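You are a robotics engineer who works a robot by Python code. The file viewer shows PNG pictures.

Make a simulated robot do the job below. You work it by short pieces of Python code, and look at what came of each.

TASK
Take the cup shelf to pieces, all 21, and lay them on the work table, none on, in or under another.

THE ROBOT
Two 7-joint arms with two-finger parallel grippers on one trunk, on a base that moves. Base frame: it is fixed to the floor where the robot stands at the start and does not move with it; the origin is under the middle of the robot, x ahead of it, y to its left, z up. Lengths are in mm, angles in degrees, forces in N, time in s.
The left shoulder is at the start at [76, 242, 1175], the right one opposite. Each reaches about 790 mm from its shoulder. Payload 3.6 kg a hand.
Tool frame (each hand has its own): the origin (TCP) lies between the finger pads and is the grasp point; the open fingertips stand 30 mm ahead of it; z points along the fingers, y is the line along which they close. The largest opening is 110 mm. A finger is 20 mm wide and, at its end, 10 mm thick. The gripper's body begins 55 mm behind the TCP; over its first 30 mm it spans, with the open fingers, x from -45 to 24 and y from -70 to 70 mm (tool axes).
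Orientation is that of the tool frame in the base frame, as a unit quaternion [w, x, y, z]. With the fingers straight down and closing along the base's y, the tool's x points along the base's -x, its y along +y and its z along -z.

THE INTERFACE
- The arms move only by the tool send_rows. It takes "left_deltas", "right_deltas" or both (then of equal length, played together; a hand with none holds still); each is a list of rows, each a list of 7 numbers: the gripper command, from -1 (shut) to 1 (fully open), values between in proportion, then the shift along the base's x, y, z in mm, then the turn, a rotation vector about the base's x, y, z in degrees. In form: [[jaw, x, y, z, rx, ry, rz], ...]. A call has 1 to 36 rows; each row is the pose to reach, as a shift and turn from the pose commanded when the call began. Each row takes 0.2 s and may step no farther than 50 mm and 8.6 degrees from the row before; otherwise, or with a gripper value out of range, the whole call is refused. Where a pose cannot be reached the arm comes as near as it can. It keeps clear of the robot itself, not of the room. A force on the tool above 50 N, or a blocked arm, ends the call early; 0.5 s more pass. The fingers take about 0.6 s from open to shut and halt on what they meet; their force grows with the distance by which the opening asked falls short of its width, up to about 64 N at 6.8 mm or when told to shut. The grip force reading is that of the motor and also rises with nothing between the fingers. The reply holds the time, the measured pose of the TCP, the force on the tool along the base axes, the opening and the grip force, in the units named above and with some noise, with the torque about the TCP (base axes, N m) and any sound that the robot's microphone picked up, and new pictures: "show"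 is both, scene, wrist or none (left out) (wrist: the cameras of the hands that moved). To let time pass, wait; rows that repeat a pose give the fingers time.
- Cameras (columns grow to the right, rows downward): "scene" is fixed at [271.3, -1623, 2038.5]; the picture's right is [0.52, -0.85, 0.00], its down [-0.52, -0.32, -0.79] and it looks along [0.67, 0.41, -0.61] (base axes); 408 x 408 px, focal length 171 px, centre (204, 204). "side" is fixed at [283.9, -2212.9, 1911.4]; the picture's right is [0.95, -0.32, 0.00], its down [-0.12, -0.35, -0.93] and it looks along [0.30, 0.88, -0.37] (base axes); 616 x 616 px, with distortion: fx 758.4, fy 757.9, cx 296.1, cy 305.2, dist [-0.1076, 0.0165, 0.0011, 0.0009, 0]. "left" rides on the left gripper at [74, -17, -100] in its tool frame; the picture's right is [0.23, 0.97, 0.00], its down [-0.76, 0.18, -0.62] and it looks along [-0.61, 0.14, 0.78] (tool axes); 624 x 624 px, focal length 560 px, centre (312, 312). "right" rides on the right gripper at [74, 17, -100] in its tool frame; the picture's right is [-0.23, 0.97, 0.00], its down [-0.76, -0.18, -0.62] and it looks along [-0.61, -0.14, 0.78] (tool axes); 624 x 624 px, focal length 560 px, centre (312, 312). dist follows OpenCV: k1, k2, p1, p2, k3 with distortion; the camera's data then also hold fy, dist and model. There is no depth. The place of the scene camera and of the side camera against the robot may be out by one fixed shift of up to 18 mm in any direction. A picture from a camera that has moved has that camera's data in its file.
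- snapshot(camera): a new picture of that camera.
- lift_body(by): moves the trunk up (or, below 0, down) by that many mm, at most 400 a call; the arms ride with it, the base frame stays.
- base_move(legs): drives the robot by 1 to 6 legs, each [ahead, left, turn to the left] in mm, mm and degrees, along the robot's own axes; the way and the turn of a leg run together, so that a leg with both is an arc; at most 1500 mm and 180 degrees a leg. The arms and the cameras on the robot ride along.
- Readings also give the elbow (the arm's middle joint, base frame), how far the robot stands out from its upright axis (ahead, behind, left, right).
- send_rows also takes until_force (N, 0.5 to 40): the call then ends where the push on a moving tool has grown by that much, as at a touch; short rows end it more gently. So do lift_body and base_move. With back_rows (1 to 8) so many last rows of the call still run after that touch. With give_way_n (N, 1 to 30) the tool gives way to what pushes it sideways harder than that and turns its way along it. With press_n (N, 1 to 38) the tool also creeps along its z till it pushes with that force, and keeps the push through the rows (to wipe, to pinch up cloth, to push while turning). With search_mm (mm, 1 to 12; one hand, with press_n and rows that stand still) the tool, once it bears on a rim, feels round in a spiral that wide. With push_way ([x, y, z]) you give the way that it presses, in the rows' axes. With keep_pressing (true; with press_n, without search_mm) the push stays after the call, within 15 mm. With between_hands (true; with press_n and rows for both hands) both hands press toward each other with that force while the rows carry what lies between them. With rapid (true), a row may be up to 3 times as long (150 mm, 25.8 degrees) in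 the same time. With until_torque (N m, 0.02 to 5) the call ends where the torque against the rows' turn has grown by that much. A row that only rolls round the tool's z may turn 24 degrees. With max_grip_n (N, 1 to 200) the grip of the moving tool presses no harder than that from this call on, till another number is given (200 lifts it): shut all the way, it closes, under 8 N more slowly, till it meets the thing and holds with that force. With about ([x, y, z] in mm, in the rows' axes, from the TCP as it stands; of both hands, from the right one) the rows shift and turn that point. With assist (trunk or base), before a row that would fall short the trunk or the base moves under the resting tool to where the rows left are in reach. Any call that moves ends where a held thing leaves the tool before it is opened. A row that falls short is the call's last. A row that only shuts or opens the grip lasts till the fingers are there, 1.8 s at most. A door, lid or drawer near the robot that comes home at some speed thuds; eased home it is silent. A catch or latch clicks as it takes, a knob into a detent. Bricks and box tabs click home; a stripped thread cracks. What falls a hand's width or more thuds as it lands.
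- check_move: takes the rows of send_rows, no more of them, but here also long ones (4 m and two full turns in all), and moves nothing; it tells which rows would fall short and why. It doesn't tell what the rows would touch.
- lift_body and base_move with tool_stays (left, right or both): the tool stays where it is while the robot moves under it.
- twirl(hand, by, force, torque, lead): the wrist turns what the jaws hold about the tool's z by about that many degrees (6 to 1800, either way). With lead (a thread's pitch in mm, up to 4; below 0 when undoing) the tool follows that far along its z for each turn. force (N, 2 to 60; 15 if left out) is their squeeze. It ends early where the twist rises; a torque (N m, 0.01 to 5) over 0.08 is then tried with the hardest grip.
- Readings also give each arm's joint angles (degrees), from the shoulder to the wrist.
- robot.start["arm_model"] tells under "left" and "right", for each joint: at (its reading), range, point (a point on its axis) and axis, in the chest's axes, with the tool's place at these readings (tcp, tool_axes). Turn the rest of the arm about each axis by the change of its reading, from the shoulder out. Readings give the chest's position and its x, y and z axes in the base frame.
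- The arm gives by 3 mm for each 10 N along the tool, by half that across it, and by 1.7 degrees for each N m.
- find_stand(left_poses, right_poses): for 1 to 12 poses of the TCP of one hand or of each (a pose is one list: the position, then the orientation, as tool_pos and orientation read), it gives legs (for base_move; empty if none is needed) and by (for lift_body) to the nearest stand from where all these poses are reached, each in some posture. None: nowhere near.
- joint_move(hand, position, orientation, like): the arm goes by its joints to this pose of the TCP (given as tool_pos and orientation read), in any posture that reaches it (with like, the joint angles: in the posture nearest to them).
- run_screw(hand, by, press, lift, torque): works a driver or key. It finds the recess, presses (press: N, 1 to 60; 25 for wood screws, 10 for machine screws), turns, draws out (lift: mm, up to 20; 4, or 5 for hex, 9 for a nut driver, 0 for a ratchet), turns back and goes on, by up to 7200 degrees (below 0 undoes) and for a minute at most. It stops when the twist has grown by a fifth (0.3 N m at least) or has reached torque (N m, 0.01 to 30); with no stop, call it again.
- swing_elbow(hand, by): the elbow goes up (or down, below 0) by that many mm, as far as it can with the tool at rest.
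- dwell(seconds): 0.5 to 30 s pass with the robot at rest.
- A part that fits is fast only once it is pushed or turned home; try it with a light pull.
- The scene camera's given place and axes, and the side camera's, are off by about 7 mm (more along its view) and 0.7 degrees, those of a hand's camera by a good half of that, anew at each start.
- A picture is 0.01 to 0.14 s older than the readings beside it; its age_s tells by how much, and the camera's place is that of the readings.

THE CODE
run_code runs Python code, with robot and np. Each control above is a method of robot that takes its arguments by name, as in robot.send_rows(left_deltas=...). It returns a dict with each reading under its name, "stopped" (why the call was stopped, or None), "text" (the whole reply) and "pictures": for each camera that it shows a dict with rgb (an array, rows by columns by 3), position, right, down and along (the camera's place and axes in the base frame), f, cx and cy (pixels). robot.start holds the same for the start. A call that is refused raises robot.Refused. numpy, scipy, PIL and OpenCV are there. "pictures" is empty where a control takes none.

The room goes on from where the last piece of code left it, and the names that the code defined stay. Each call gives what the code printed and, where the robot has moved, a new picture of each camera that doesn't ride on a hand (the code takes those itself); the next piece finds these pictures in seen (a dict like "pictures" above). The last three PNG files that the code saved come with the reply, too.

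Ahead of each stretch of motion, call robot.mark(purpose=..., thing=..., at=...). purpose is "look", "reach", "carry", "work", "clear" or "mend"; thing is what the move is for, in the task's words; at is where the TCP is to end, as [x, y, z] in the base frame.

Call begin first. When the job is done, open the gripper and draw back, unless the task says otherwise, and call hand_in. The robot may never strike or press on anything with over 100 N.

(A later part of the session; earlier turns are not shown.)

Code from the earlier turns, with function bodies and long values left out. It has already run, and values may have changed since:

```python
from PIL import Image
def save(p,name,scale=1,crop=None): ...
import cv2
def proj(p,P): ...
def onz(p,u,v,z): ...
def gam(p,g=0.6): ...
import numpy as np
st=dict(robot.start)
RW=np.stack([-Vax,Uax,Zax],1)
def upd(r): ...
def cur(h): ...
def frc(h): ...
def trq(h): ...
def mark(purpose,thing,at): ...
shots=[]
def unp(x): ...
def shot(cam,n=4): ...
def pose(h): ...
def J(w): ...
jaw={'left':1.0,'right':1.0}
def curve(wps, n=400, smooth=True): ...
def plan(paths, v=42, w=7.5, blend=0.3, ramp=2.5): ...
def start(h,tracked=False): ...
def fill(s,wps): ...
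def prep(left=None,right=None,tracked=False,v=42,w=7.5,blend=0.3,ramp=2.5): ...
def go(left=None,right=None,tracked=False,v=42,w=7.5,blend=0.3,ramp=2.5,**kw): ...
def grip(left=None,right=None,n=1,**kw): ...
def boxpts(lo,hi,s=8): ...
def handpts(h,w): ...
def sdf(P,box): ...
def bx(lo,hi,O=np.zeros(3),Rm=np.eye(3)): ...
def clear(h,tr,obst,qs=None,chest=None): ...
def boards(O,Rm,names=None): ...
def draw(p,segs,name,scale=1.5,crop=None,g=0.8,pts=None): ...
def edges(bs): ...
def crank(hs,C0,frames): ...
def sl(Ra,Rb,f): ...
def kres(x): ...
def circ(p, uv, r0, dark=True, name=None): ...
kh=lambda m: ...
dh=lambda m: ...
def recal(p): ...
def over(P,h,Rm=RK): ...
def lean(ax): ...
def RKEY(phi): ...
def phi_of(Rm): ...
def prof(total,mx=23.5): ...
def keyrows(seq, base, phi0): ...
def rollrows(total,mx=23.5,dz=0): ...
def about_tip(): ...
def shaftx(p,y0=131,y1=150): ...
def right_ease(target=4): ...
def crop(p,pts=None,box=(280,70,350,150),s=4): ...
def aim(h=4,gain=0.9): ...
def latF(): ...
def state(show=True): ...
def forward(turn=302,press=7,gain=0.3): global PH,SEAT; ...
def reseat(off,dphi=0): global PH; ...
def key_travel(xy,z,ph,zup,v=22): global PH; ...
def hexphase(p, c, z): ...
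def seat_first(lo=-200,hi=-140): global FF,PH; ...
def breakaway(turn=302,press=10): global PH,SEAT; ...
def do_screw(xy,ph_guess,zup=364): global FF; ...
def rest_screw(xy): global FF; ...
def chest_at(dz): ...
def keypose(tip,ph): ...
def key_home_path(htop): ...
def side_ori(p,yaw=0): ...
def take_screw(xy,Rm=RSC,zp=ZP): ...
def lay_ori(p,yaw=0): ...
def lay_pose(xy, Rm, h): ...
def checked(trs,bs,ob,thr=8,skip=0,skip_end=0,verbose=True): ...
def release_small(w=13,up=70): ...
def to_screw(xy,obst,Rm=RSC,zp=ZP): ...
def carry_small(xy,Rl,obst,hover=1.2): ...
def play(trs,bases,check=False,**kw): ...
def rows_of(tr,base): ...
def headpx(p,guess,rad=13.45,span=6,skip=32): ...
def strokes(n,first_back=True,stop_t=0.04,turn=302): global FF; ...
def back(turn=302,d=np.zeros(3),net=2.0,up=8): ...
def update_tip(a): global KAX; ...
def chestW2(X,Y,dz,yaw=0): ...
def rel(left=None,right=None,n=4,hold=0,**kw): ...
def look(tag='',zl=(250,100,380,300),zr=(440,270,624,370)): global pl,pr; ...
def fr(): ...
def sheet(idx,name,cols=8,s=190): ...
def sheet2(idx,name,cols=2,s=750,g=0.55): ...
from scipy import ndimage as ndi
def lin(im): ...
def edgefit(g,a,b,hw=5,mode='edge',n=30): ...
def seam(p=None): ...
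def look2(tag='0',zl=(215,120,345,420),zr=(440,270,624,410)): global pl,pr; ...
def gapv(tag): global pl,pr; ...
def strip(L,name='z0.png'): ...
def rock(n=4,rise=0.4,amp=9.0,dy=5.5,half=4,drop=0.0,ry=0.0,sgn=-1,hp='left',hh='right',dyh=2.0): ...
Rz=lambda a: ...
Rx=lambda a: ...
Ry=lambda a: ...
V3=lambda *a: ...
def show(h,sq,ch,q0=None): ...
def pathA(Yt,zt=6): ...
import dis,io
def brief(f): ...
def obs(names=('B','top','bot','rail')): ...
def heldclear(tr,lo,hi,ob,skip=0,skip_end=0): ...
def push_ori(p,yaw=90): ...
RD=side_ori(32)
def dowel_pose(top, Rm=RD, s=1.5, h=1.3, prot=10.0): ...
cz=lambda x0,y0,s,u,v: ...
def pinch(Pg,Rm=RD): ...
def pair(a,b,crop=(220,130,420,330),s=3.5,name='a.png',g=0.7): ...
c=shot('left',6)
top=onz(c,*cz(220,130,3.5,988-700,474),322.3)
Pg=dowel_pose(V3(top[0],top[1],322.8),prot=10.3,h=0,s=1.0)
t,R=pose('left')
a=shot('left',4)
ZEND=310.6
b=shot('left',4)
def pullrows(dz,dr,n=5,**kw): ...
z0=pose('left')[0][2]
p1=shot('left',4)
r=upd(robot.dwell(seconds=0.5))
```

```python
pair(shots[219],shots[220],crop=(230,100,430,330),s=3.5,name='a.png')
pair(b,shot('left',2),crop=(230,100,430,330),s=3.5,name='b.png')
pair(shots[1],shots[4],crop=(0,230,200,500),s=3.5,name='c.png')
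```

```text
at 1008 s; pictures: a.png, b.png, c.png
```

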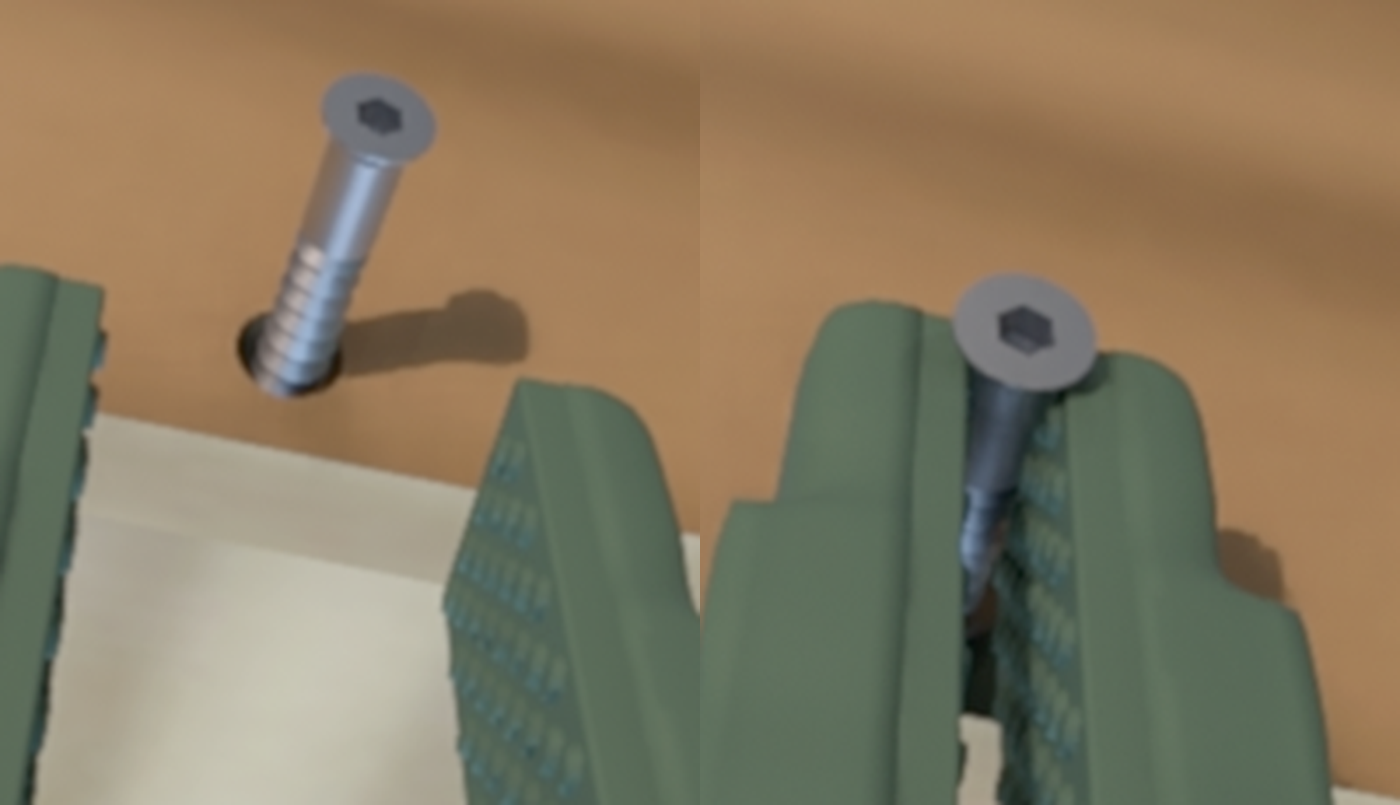

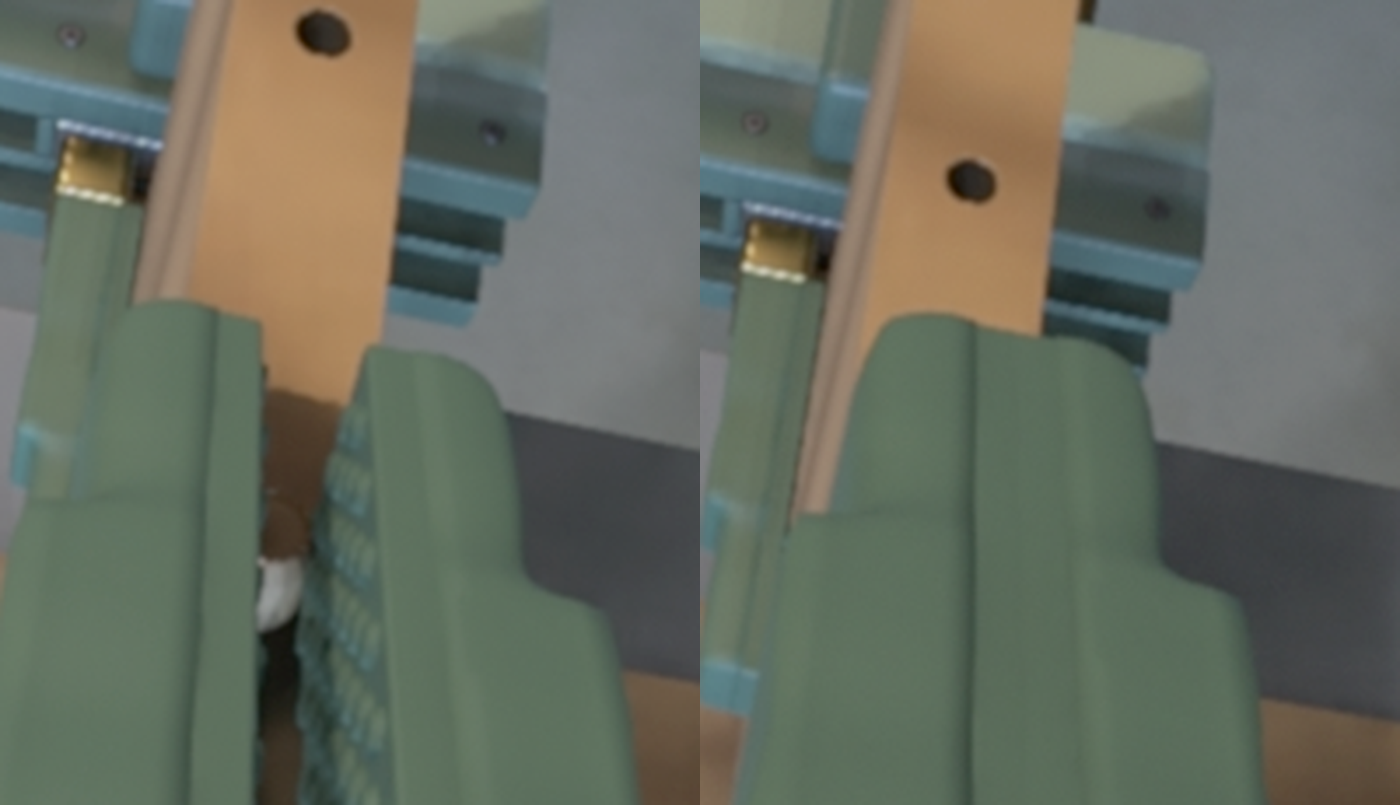

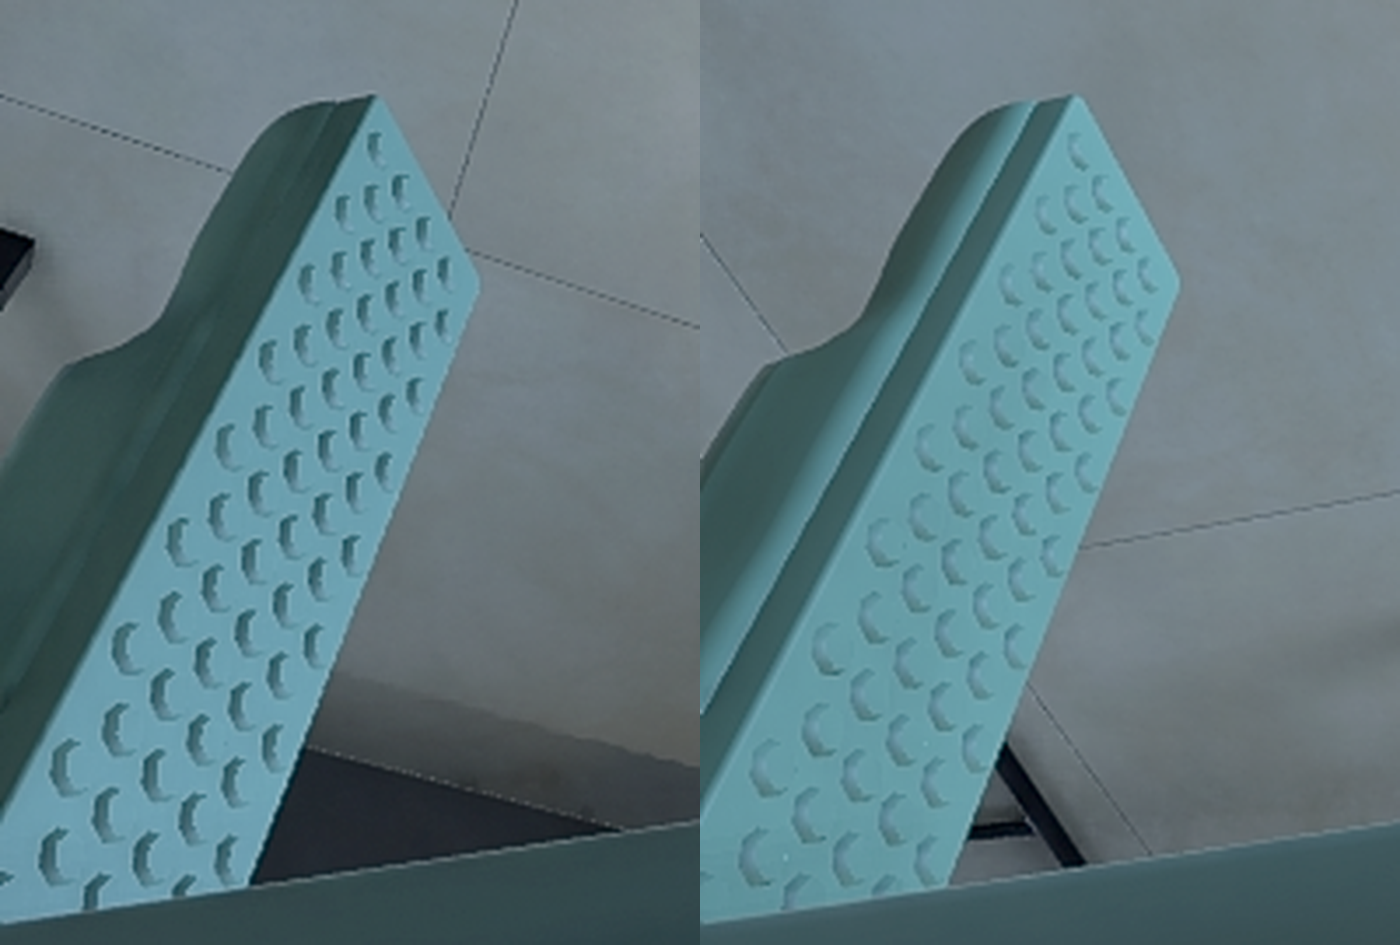

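```python
def find_top(p,guess,rad=14):
    # middle of the dowel's top from its bright fluted side and round outline: fit a rendered outline to the edges
    g=cv2.GaussianBlur(p['rgb'].astype(np.float32),(0,0),0.7); gx=cv2.Sobel(g,cv2.CV_32F,1,0); gy=cv2.Sobel(g,cv2.CV_32F,0,1)
    an=np.linspace(0,2*np.pi,40,endpoint=False); ring=np.c_[np.cos(an),np.sin(an),0*an]
    X=np.vstack([ring*4+[0,0,-10.2],ring*4+[0,0,-1.3],ring*2.7])
    def outline(c):
        uv=proj(p,X+c).astype(np.float32); h=cv2.convexHull(uv)[:,0]; h=np.vstack([h,h[:1]]); s=np.r_[0,np.cumsum(np.linalg.norm(np.diff(h,axis=0),axis=1))]
        t=np.linspace(0,s[-1],60,endpoint=False); q=np.c_[np.interp(t,s,h[:,0]),np.interp(t,s,h[:,1])]; d=np.roll(q,-1,0)-np.roll(q,1,0); d/=np.linalg.norm(d,axis=1)[:,None]; return q,np.c_[-d[:,1],d[:,0]]
    def score(c):
        q,n=outline(c); v=np.stack([ndi.map_coordinates(gx[...,k],[q[:,1],q[:,0]],order=1)*n[:,0]+ndi.map_coordinates(gy[...,k],[q[:,1],q[:,0]],order=1)*n[:,1] for k in range(3)],1)
        return np.sqrt(np.linalg.norm(v,axis=1)).mean()
    best=max(((score(guess+[dx,dy,0]),dx,dy) for dx in np.arange(-4,4.1,.8) for dy in np.arange(-rad/2,rad/2+.1,.8)))
    c=guess+[best[1],best[2],0]; best=max(((score(c+[dx,dy,0]),dx,dy) for dx in np.arange(-.6,.61,.2) for dy in np.arange(-.6,.61,.2)))
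    c=c+[best[1],best[2],0]; q,_=outline(c); u,v=np.round(q.mean(0)).astype(int); u=int(np.clip(u,60,564)); v=int(np.clip(v,60,564))
    im=cv2.resize(np.ascontiguousarray(gam(p,.7)['rgb'][v-60:v+60,u-60:u+60]),None,fx=4,fy=4,interpolation=cv2.INTER_CUBIC)
    for a_ in q: cv2.circle(im,tuple(int(x) for x in (a_-[u-60,v-60]+.5)*4),1,(255,0,255),-1)
    return c,best[0],im
mark('mend','dowel',Pg)
grip(left=J(16),n=1); c=shot('left',6)
top,sc,im=find_top(c,V3(248.5,209,ZEND+10.2)); print(top,sc); Image.fromarray(im).save('a.png')
```

```text
[249.1 211.8 320.8] 12.404876224417093
at 1009 s; pictures: scene, side, a.png
```

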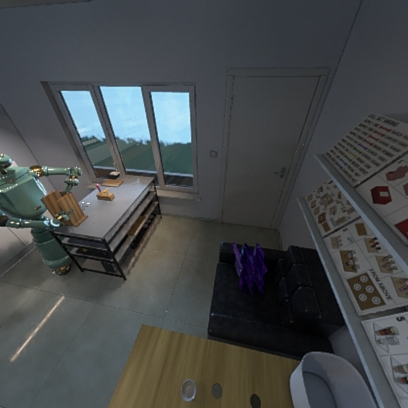

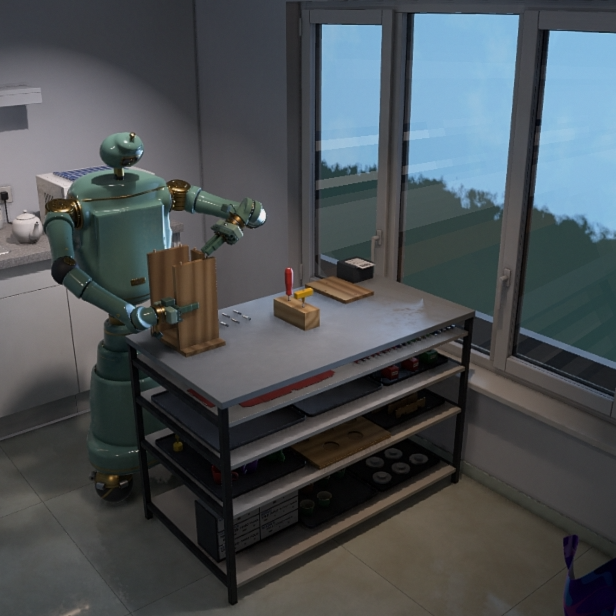

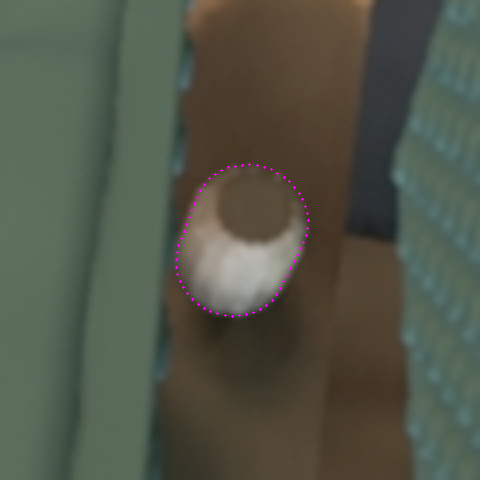

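```python
def touch_pinch(top,Rm=RD,s=1.2,press=8,look=True):
    Pg=dowel_pose(top,Rm,prot=10.2,h=0,s=s)
    t,R=pose('left'); far=np.linalg.norm(t-Pg)>25
    if far: go([(Pg-Rm[:,2]*6+[0,0,9],Rm,J(15)),(Pg+[0,0,4.5],Rm,J(13))],v=[16,8],blend=0.15,ramp=1.5); wl=[]
    else: wl=[(Pg+[0,0,5],Rm,J(13))]
    import contextlib
    with contextlib.redirect_stdout(io.StringIO()): r=go(wl+[(Pg+[0,0,-6],Rm,J(13))],v=([5] if wl else [])+[2.8],ramp=1,blend=0.1,until_force=2.5)
    t,R=pose('left'); print('touch',bool(r['stopped']),'err',t-Pg,'F',frc('left'))
    a=shot('left',3); return Pg,a,r
def close_and_pull(Pg,press=8,dz=42):
    t,R=pose('left'); e=np.clip(Pg-t,-1.5,1.5); e[2]=0.5
    d=RW@e; jaw['left']=-1
    upd(robot.send_rows(left_deltas=[[-1]+[float(x) for x in d]+[0,0,0]]*4,right_deltas=[[-1,0,0,-press*min(1,(i+1)/3),0,0,0] for i in range(4)]))
    if st['left_grasp_force']<55 or st['left_gripper_width']>9: grip(left=-1)
    fr(); b=shot('left',3)
    if not 5<st['left_gripper_width']<9: print('no good pinch'); return b,None
    mark('work','dowel',Pg+[0,0,dz])
    r=upd(robot.send_rows(left_deltas=[[-1,0,0,float(dz),0,0,0]],right_deltas=[[-1,0,0,0,0,0,0]]))
    print(r['stopped']); fr(); return b,shot('left',4)
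Pg,a,r=touch_pinch(top)
if r['stopped']:
    b,c=close_and_pull(Pg)
    if c is not None: pair(b,c)
    ps=shot('side',8); draw(ps,[],'s.png',10,(165,215,245,285))
```

```text
touch True err [ 1.18 -1.05  0.72] F [-0.04  0.76  1.2 ]
  left [250.4 232.  336.7] F [ 4.8 -7.1  2.9] M [-0.45 -0.04  0.05] z [ 0.   -0.85 -0.53] x [ 0.   -0.53  0.85] w 5.8
  right [250.8 127.6 158.1] F [-3.3  1.4 19.9] M [-0.42 -0.07  0.05] z [-0.01  1.    0.  ] x [ 0.  0. -1.] w 15.4
stopped in row 1 (left hand): the held thing left the tool; the commanded pose is now the measured one
  left [249.  232.2 376.1] F [ 0.8  0.4 -0.1] M [ 0.01 -0.    0.  ] z [-0.   -0.84 -0.54] x [ 0.   -0.54  0.84] w 0.1
  right [253.2 128.  157.3] F [-3.4  1.3  1. ] M [-0.05  0.07 -0.07] z [-0.01  1.    0.  ] x [ 0.  0. -1.] w 15.4
at 1013 s; pictures: scene, side, a.png, s.png
```

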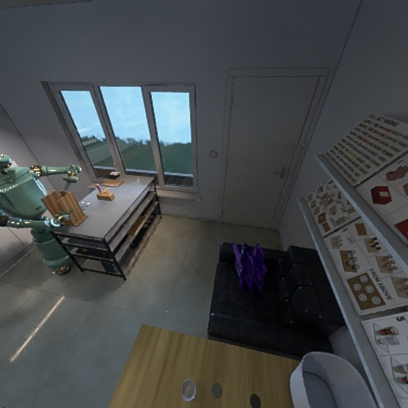

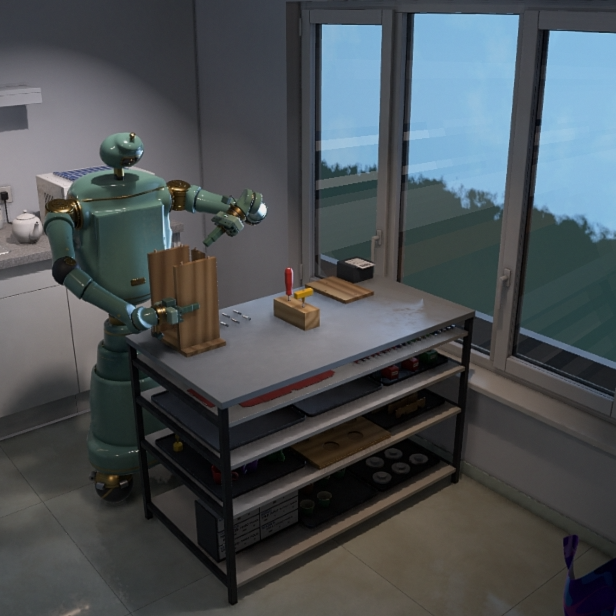

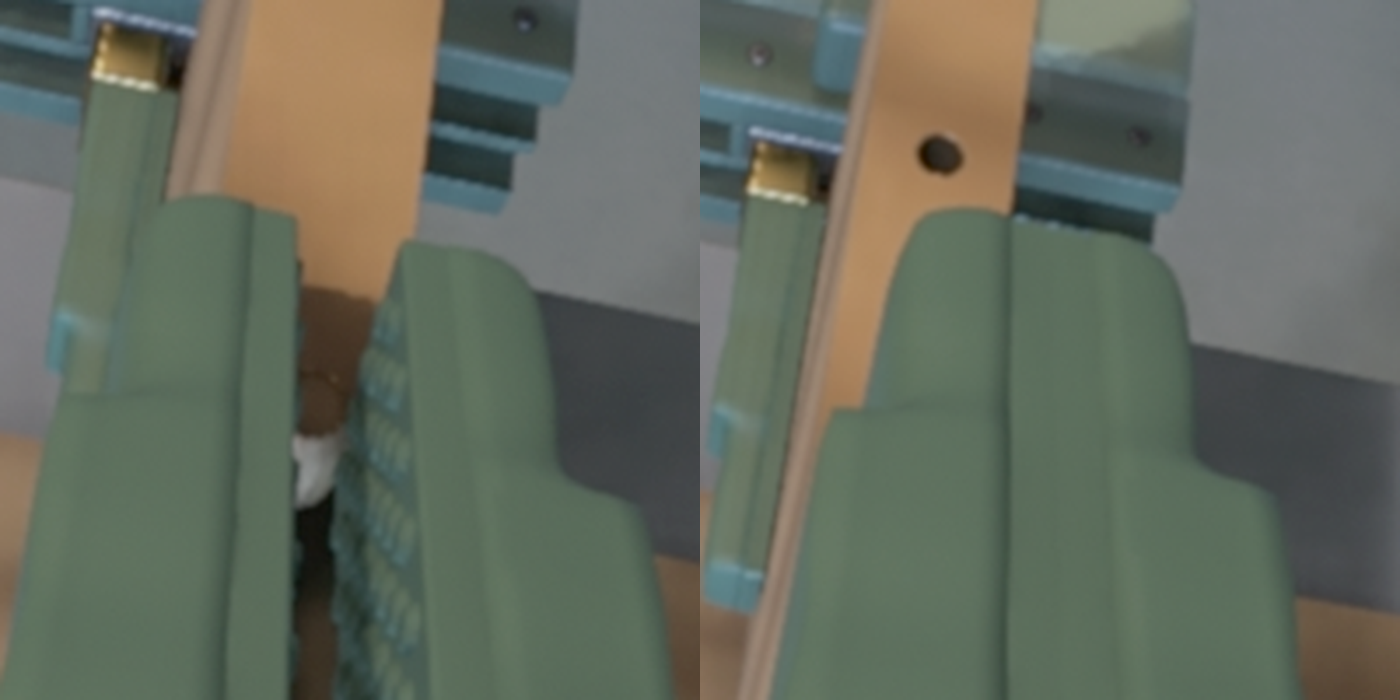

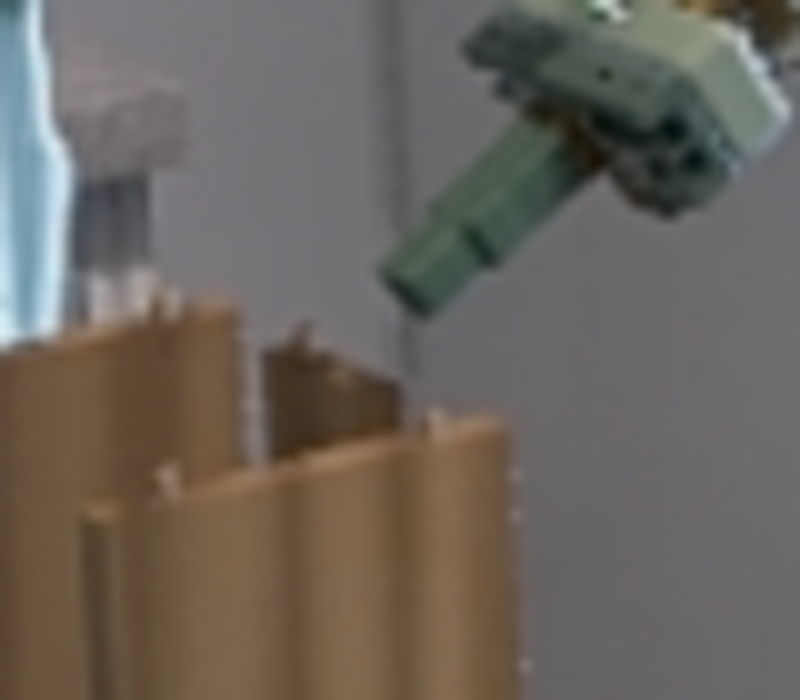

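```python
RV=side_ori(90)
def ax_pose(top,h=0): return V3(top[0],top[1],top[2]-10.2+h+30)
Pg=ax_pose(top+[1,0,0]); mark('mend','dowel',Pg)
t,R=pose('left')
wl=[(V3(Pg[0],Pg[1]+6,372),side_ori(70),J(14)),(Pg+[0,0,20],RV,J(16))]
trs,bs=prep(wl,v=25,ramp=2)
if checked(trs,bs,obs(),thr=3):
    play(trs,bs); c=shot('left',6); print(pose('left')[0],st['left_joint angles'])
    top,sc,im=find_top(c,top+[1,0,0]); print(top,sc); Image.fromarray(im).save('a.png'); save(gam(c,.7),'l.png',1.5)
```

```text
left 10 margin 40 err 0.0 [ 121.   17. -104.   76. -101.  109.  -69.] [(('finger', 'top'), 7.9, 9), (('finger', 'rail'), 37.0, 9)]
[252.81 212.06 361.43] [114.3, 18.0, -93.5, 75.2, -114.1, 118.4, -72.4]
[253.3 210.8 320.8] 7.682654634147317
at 1016 s; pictures: scene, side, a.png, l.png
```

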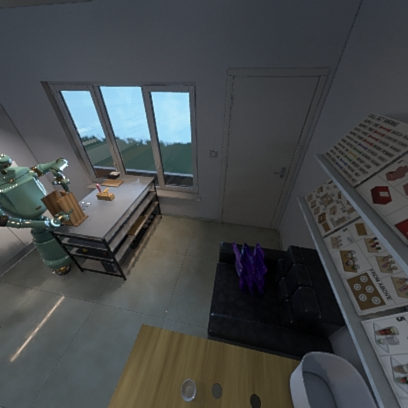

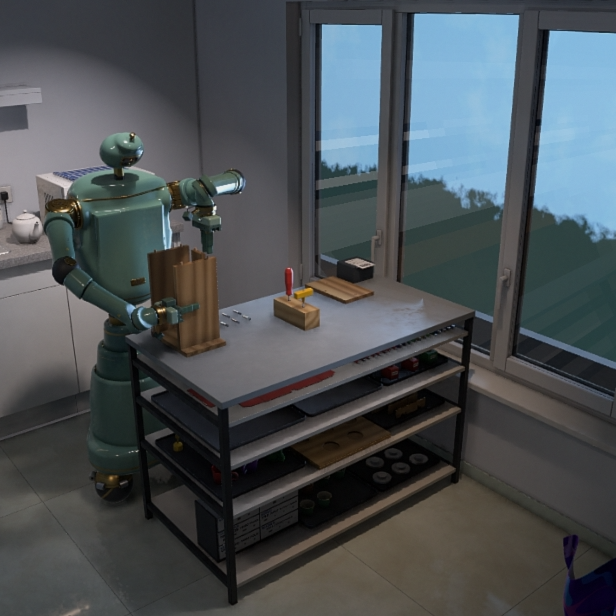

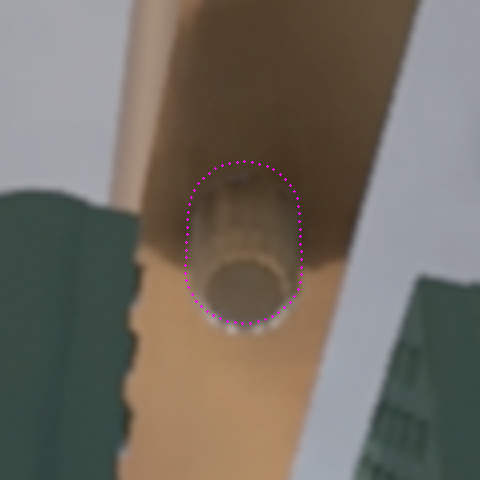

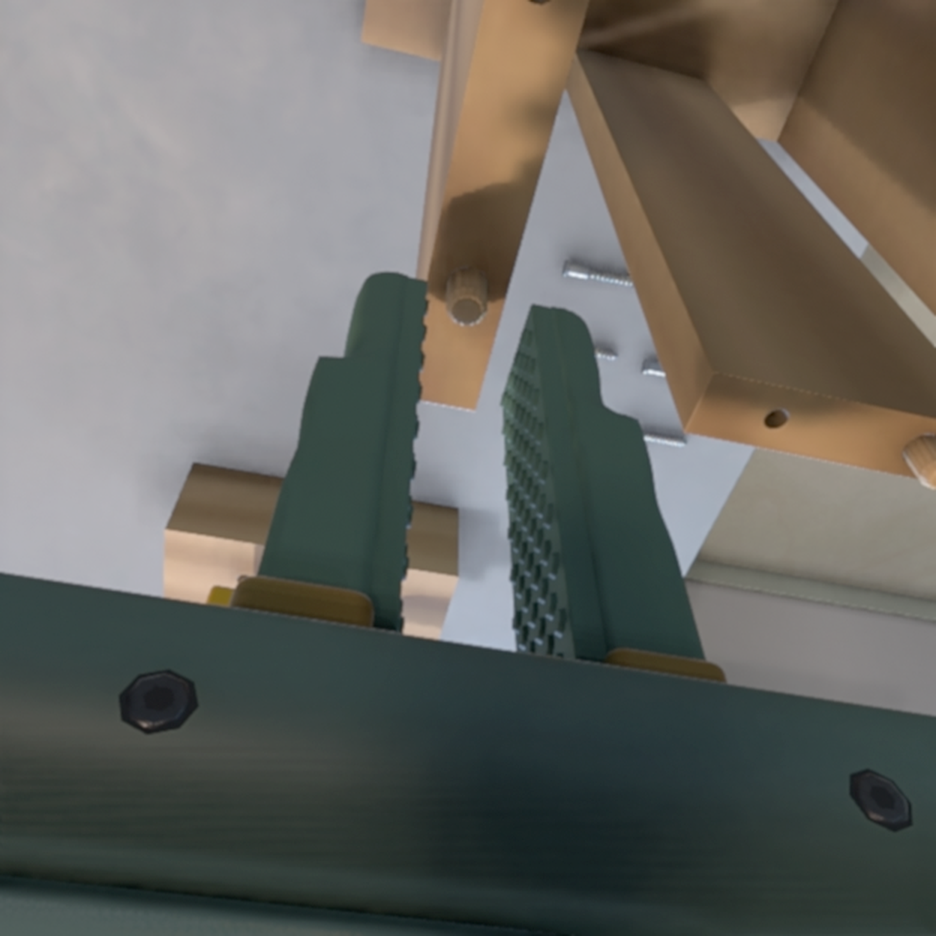

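```python
import contextlib
def quiet(f,*a,**k):
    with contextlib.redirect_stdout(io.StringIO()): return f(*a,**k)
Pg=ax_pose(top+[0,0.5,0])
r=quiet(go,[(Pg+[0,0,13],RV,J(14)),(Pg+[0,0,4],RV,J(13)),(Pg+[0,0,-7],RV,J(13))],v=[5,5,2.8],ramp=1,blend=0.1,until_force=2.5)
t,R=pose('left'); print('touch',bool(r['stopped']),'err',t-Pg,frc('left')); a=shot('left',3)
r=quiet(rel,left=[0,0,0.5],right=[0,0,-7],n=2); grip(left=-1); fr(); b=shot('left',4); z0=pose('left')[0][2]
pair(a,b,crop=(240,150,400,310),s=4,name='b.png')
```

```text
touch True err [-0.38  0.74  0.89] [0.89 0.11 1.  ]
  left [252.  212.1 341.5] F [-0.4  1.6  0.2] M [ 0.23  0.01 -0.03] z [ 0.  0. -1.] x [-0. -1. -0.] w 5.6
  right [253.4 128.  157.2] F [-3.2 -0.3 18.2] M [-0.73  0.44 -0.07] z [-0.01  1.    0.  ] x [-0.  0. -1.] w 15.5
at 1020 s; pictures: scene, side, b.png
```

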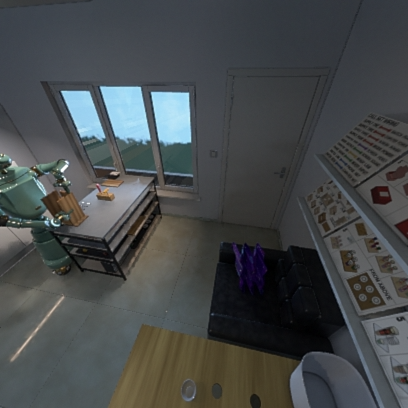

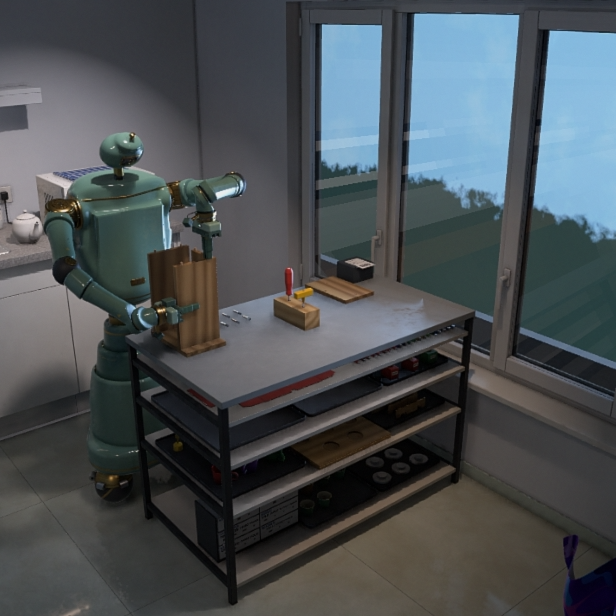

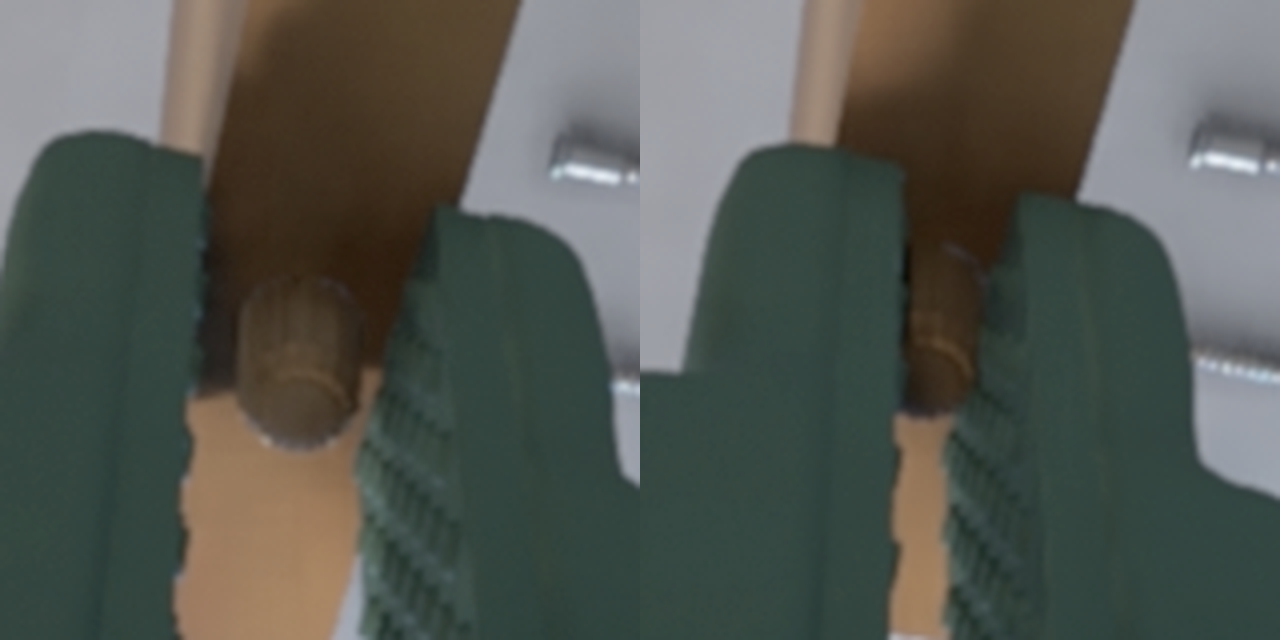

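```python
mark('work','dowel',Pg+[0,0,30])
ims=[b]
for dz in (3.5,2.5):
    r=quiet(rel,left=[0,0,dz],n=1,hold=1)
    print(round(st['clock'],2),r['stopped'],'F',frc('left'),'w',st['left_gripper_width'],'dz',round(pose('left')[0][2]-z0,2),'Fr',frc('right')); ims.append(shot('left',3))
def row(ps_,crop=(260,180,350,290),s=4,name='a.png',g=0.55):
    A=[Image.fromarray(gam(p,g)['rgb']).crop(crop) for p in ps_]; A=[x.resize((int(x.width*s),int(x.height*s)),Image.LANCZOS) for x in A]
    im=Image.new('RGB',(A[0].width*len(A),A[0].height))
    for i,x in enumerate(A): im.paste(x,(i*x.width,0))
    im.save(name)
row(ims)
```

```text
1020.5 None F [-0.59  0.43 -4.8 ] w 5.6 dz 1.98 Fr [-2.57 -1.84 18.2 ]
1021.1 None F [-1.12  4.87 -9.9 ] w 5.6 dz 2.64 Fr [-3.2  -4.16 18.2 ]
at 1021 s; pictures: scene, side, a.png
```

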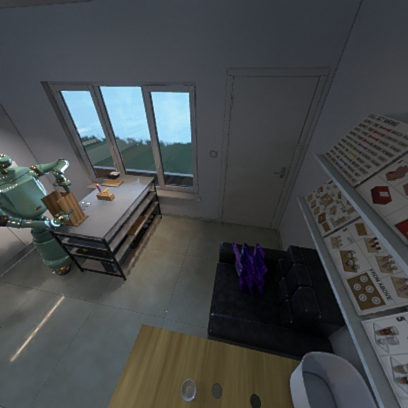

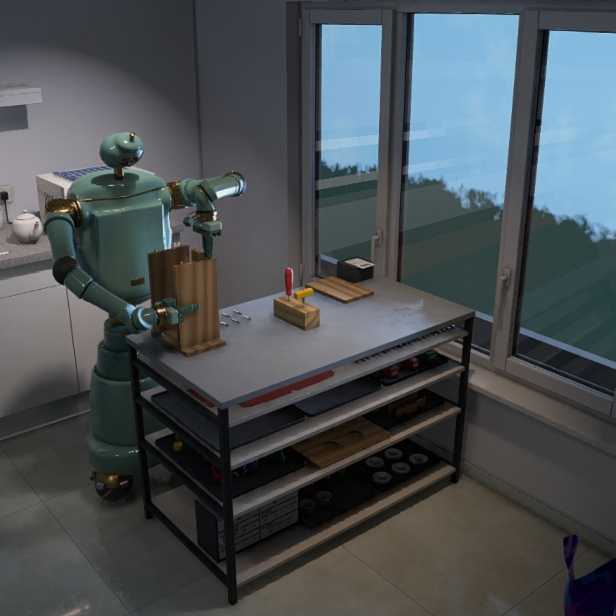

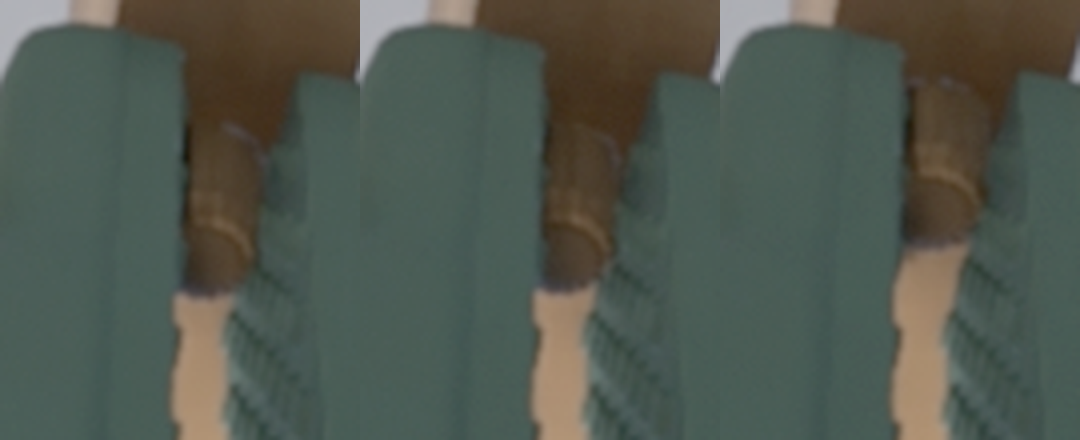

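```python
for p in [a]+ims:
    tp,sc,im=find_top(p,top,rad=10); print(p['position'],p['along'].round(4),tp,round(sc,1))
fr()
row([a]+ims,crop=(200,0,450,300),s=1.5,name='a.png',g=0.7)
```

```text
[269.81 140.02 438.71] [-0.14  0.61 -0.78] [251.7 213.2 320.8] 8.1
[268.19 139.34 438.31] [-0.14  0.61 -0.78] [249.5 211.2 320.8] 6.0
[268.9  139.29 440.31] [-0.15  0.61 -0.78] [249.5 212.2 320.8] 5.6
[269.8  142.06 440.72] [-0.14  0.61 -0.78] [251.3 212.  320.8] 6.3
  left [252.4 216.1 344.7] F [-1.1  4.9 -9.9] M [ 0.16 -0.02 -0.01] z [-0.    0.01 -1.  ] x [ 0.   -1.   -0.01] w 5.6
  right [253.6 128.  157.2] F [-3.2 -4.2 18.2] M [-0.06  0.07  0.1 ] z [-0.01  1.    0.01] x [-0.    0.01 -1.  ] w 15.4
at 1021 s; pictures: a.png
```

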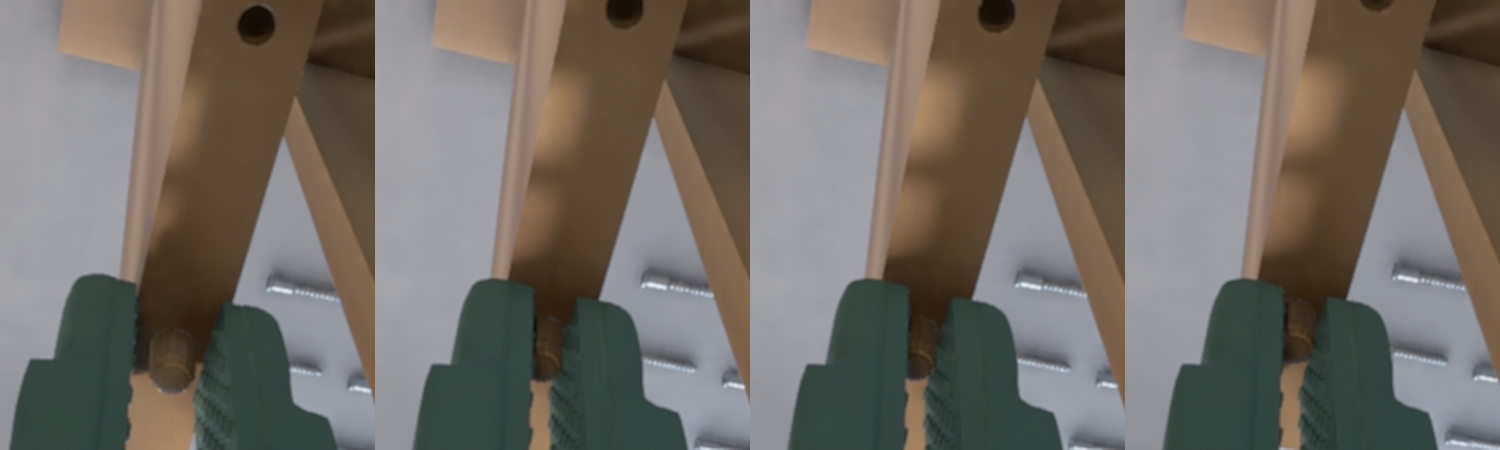

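```python
ims=[ims[-1]]
for dz in (3.5,3):
    r=quiet(rel,left=[0,-0.7,dz],right=[0,0,-1],n=1,hold=1)
    print(round(st['clock'],2),r['stopped'],'F',frc('left'),'M',trq('left'),'w',st['left_gripper_width'],'dz',round(pose('left')[0][2]-z0,2),pose('left')[0],'Fr',frc('right')); ims.append(shot('left',3))
    if r['stopped'] or st['left_gripper_width']<4.8: break
row(ims)
```

```text
1022.0 None F [-0.97  2.9  -7.7 ] M [ 0.07 -0.01 -0.03] w 4.8 dz 6.8 [252.44 212.7  348.02] Fr [-1.45 -2.56 18.4 ]
1023.0 stopped in row 2 (left hand): the held thing left the tool; the commanded pose is now the measured one F [-0.38  0.14  0.1 ] M [0.06 0.02 0.03] w 0.0 dz 13.45 [252.06 209.9  354.67] Fr [-1.43 -0.12 -0.4 ]
at 1023 s; pictures: scene, side, a.png
```

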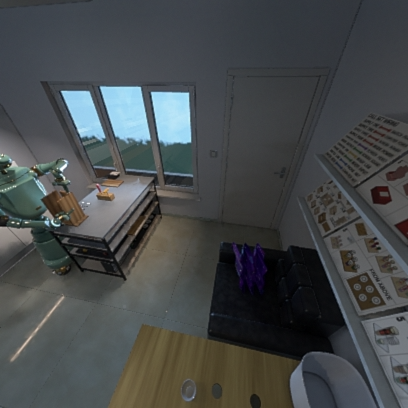

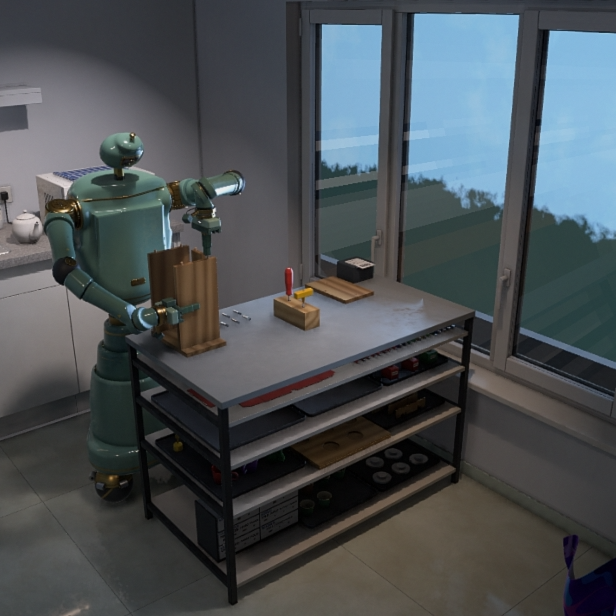

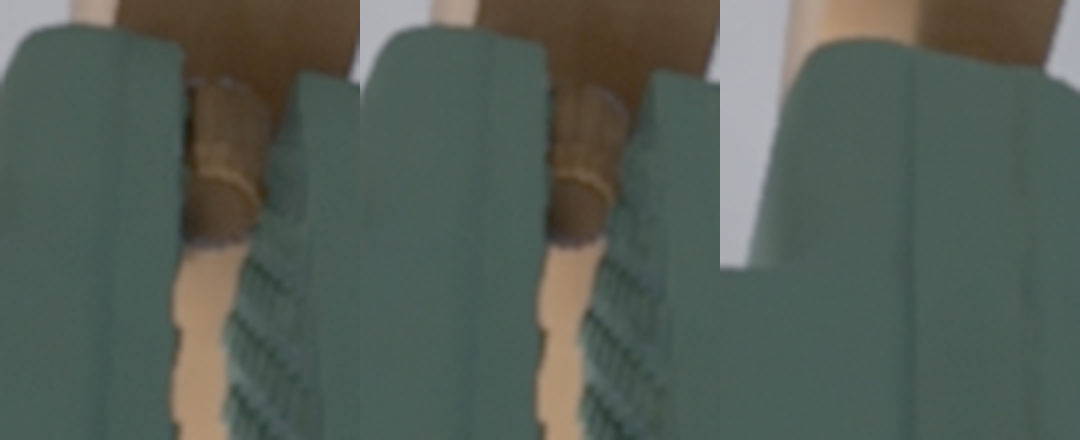

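```python
mark('mend','dowel',Pg)
grip(left=J(15),n=1); c=shot('left',6)
top,sc,im=find_top(c,top,rad=10); print(top,sc,pose('left')[0]); Image.fromarray(im).save('b.png')
def ax_touch(top,Rm=RV):
    Pg=ax_pose(top); t,R=pose('left')
    wl=([(Pg+[0,0,13],Rm,J(14))] if t[2]-Pg[2]>17 else [])+[(Pg+[0,0,4.5],Rm,J(13)),(Pg+[0,0,-7],Rm,J(13))]
    r=quiet(go,wl,v=[7,6,2.8][-len(wl):],ramp=1,blend=0.1,until_force=2.5)
    t,R=pose('left'); print('touch',bool(r['stopped']),'err',t-Pg,frc('left')); return Pg,r
def snatch(dz=32,press=9):
    t,R=pose('left'); mark('work','dowel',t+[0,0,dz])
    j=jaw['left']; jaw['left']=-1
    Lr=[[j,0,0,0.5,0,0,0],[-1,0,0,0.5,0,0,0],[-1,0,0,0.5,0,0,0],[-1,0,0,0.5,0,0,0],[-1,0,0,float(dz),0,0,0],[-1,0,0,float(dz),0,0,0]]
    Rr=[[-1,0,0,-press*min(1,(i+1)/3),0,0,0] for i in range(6)]
    t0=st['clock']; r=upd(robot.send_rows(left_deltas=Lr,right_deltas=Rr)); print(r['stopped'],round(st['clock']-t0,2)); fr(); return r
Pg,r=ax_touch(top); a=shot('left',3)
if r['stopped']:
    snatch(); c=shot('left',4); row([a,c],crop=(240,120,400,310),s=4)
    ps=shot('side',8); draw(ps,[],'s.png',10,(165,215,245,285))
```

```text
[253.5 211.6 320.8] 7.95452761969942 [252.21 209.96 355.6 ]
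touch True err [0.04 0.93 0.5 ] [0.55 0.33 0.5 ]
stopped in row 6 (left hand): the held thing left the tool; the commanded pose is now the measured one 1.9
  left [255.3 212.  372. ] F [-0.1  0.6  0.3] M [-0.01 -0.03  0.01] z [ 0.  0. -1.] x [-0. -1.  0.] w 0.0
  right [256.7 132.4 156.9] F [-2.8 -0.1  3.4] M [0.14 0.01 0.25] z [-0.01  1.    0.01] x [-0.    0.01 -1.  ] w 15.4
at 1028 s; pictures: scene, side, b.png, a.png, s.png
```

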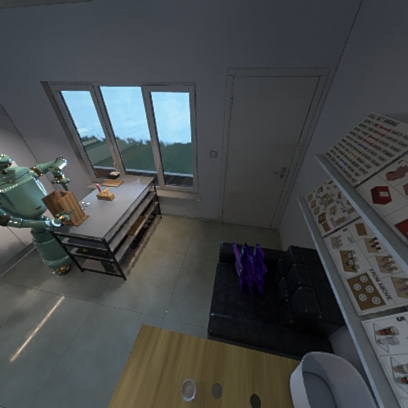

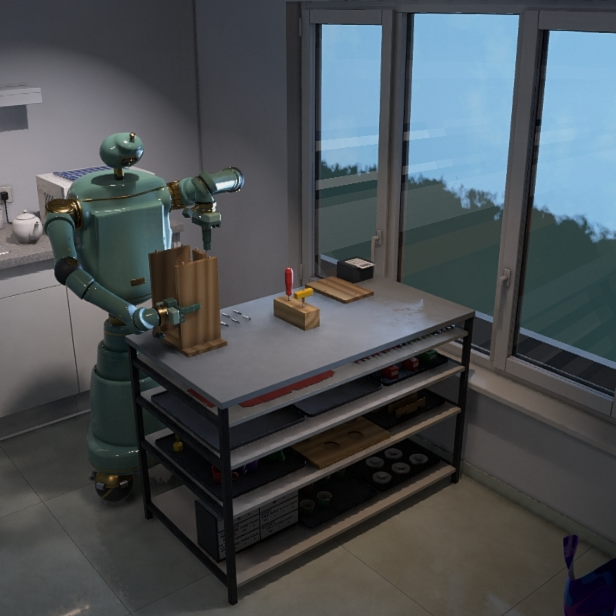

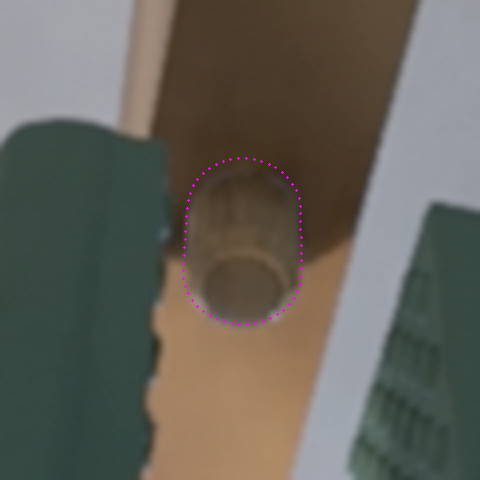

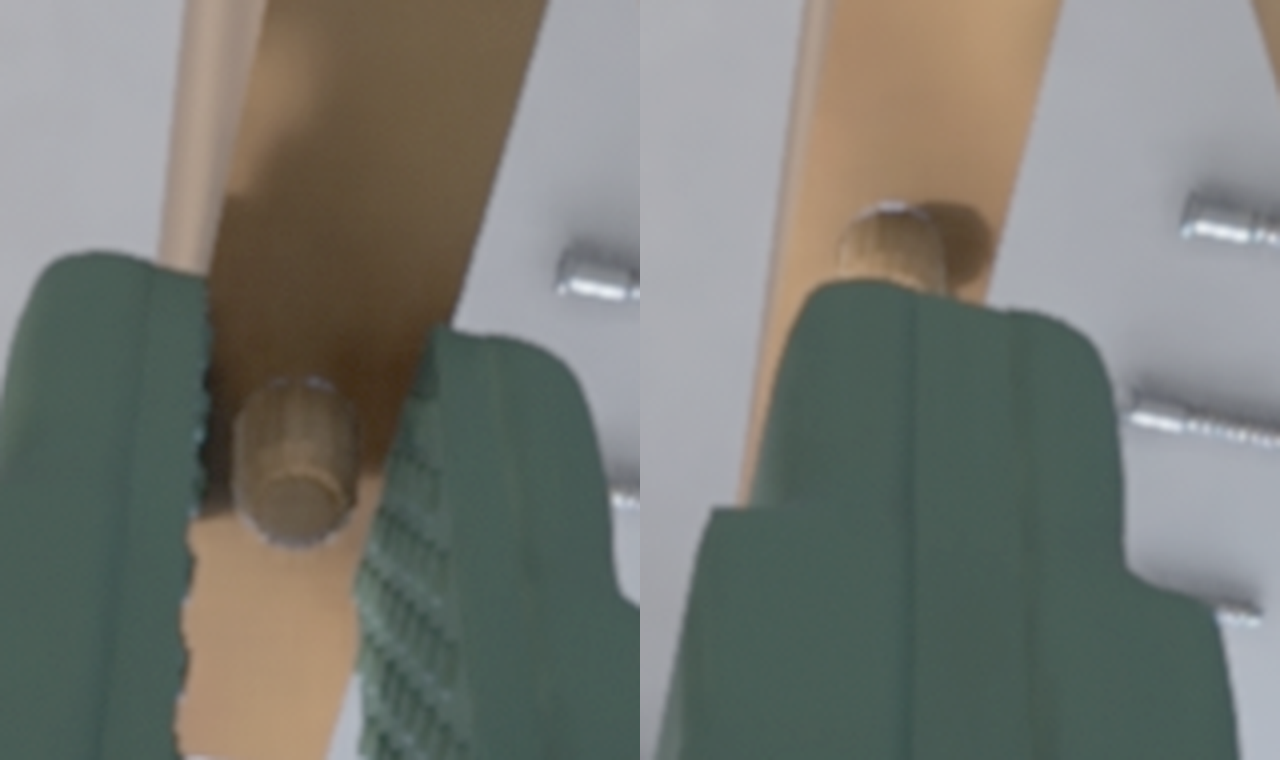

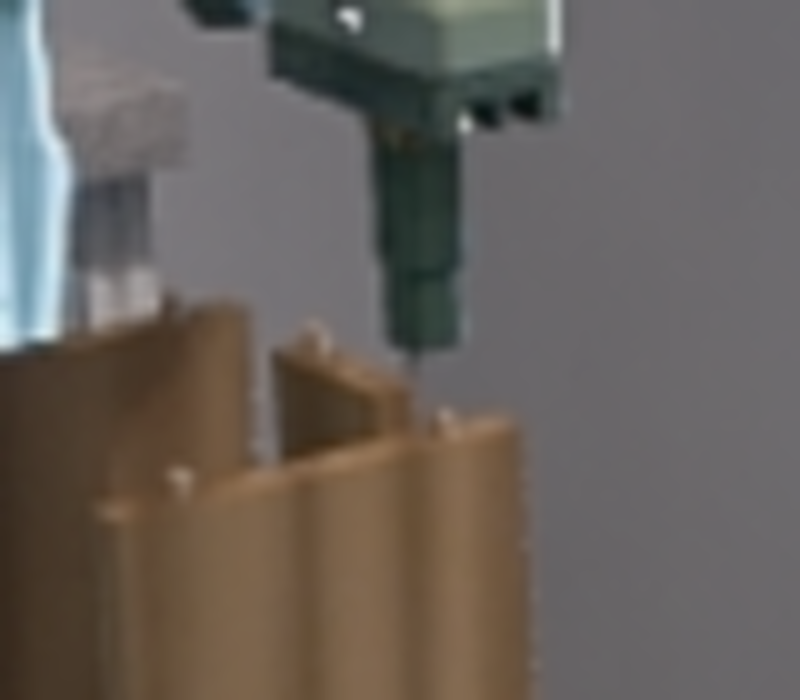

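```python
mark('mend','dowel',Pg)
grip(left=J(16),n=1); c=shot('left',8)
top,sc,im=find_top(c,top+[3,4,0],rad=10); print(top,sc,pose('left')[0]); Image.fromarray(cv2.resize(im,None,fx=2,fy=2)).save('b.png')
```

```text
[254.7 214.6 320.8] 9.93582071954482 [252.57 211.49 373.63]
at 1029 s; pictures: scene, side, b.png
```

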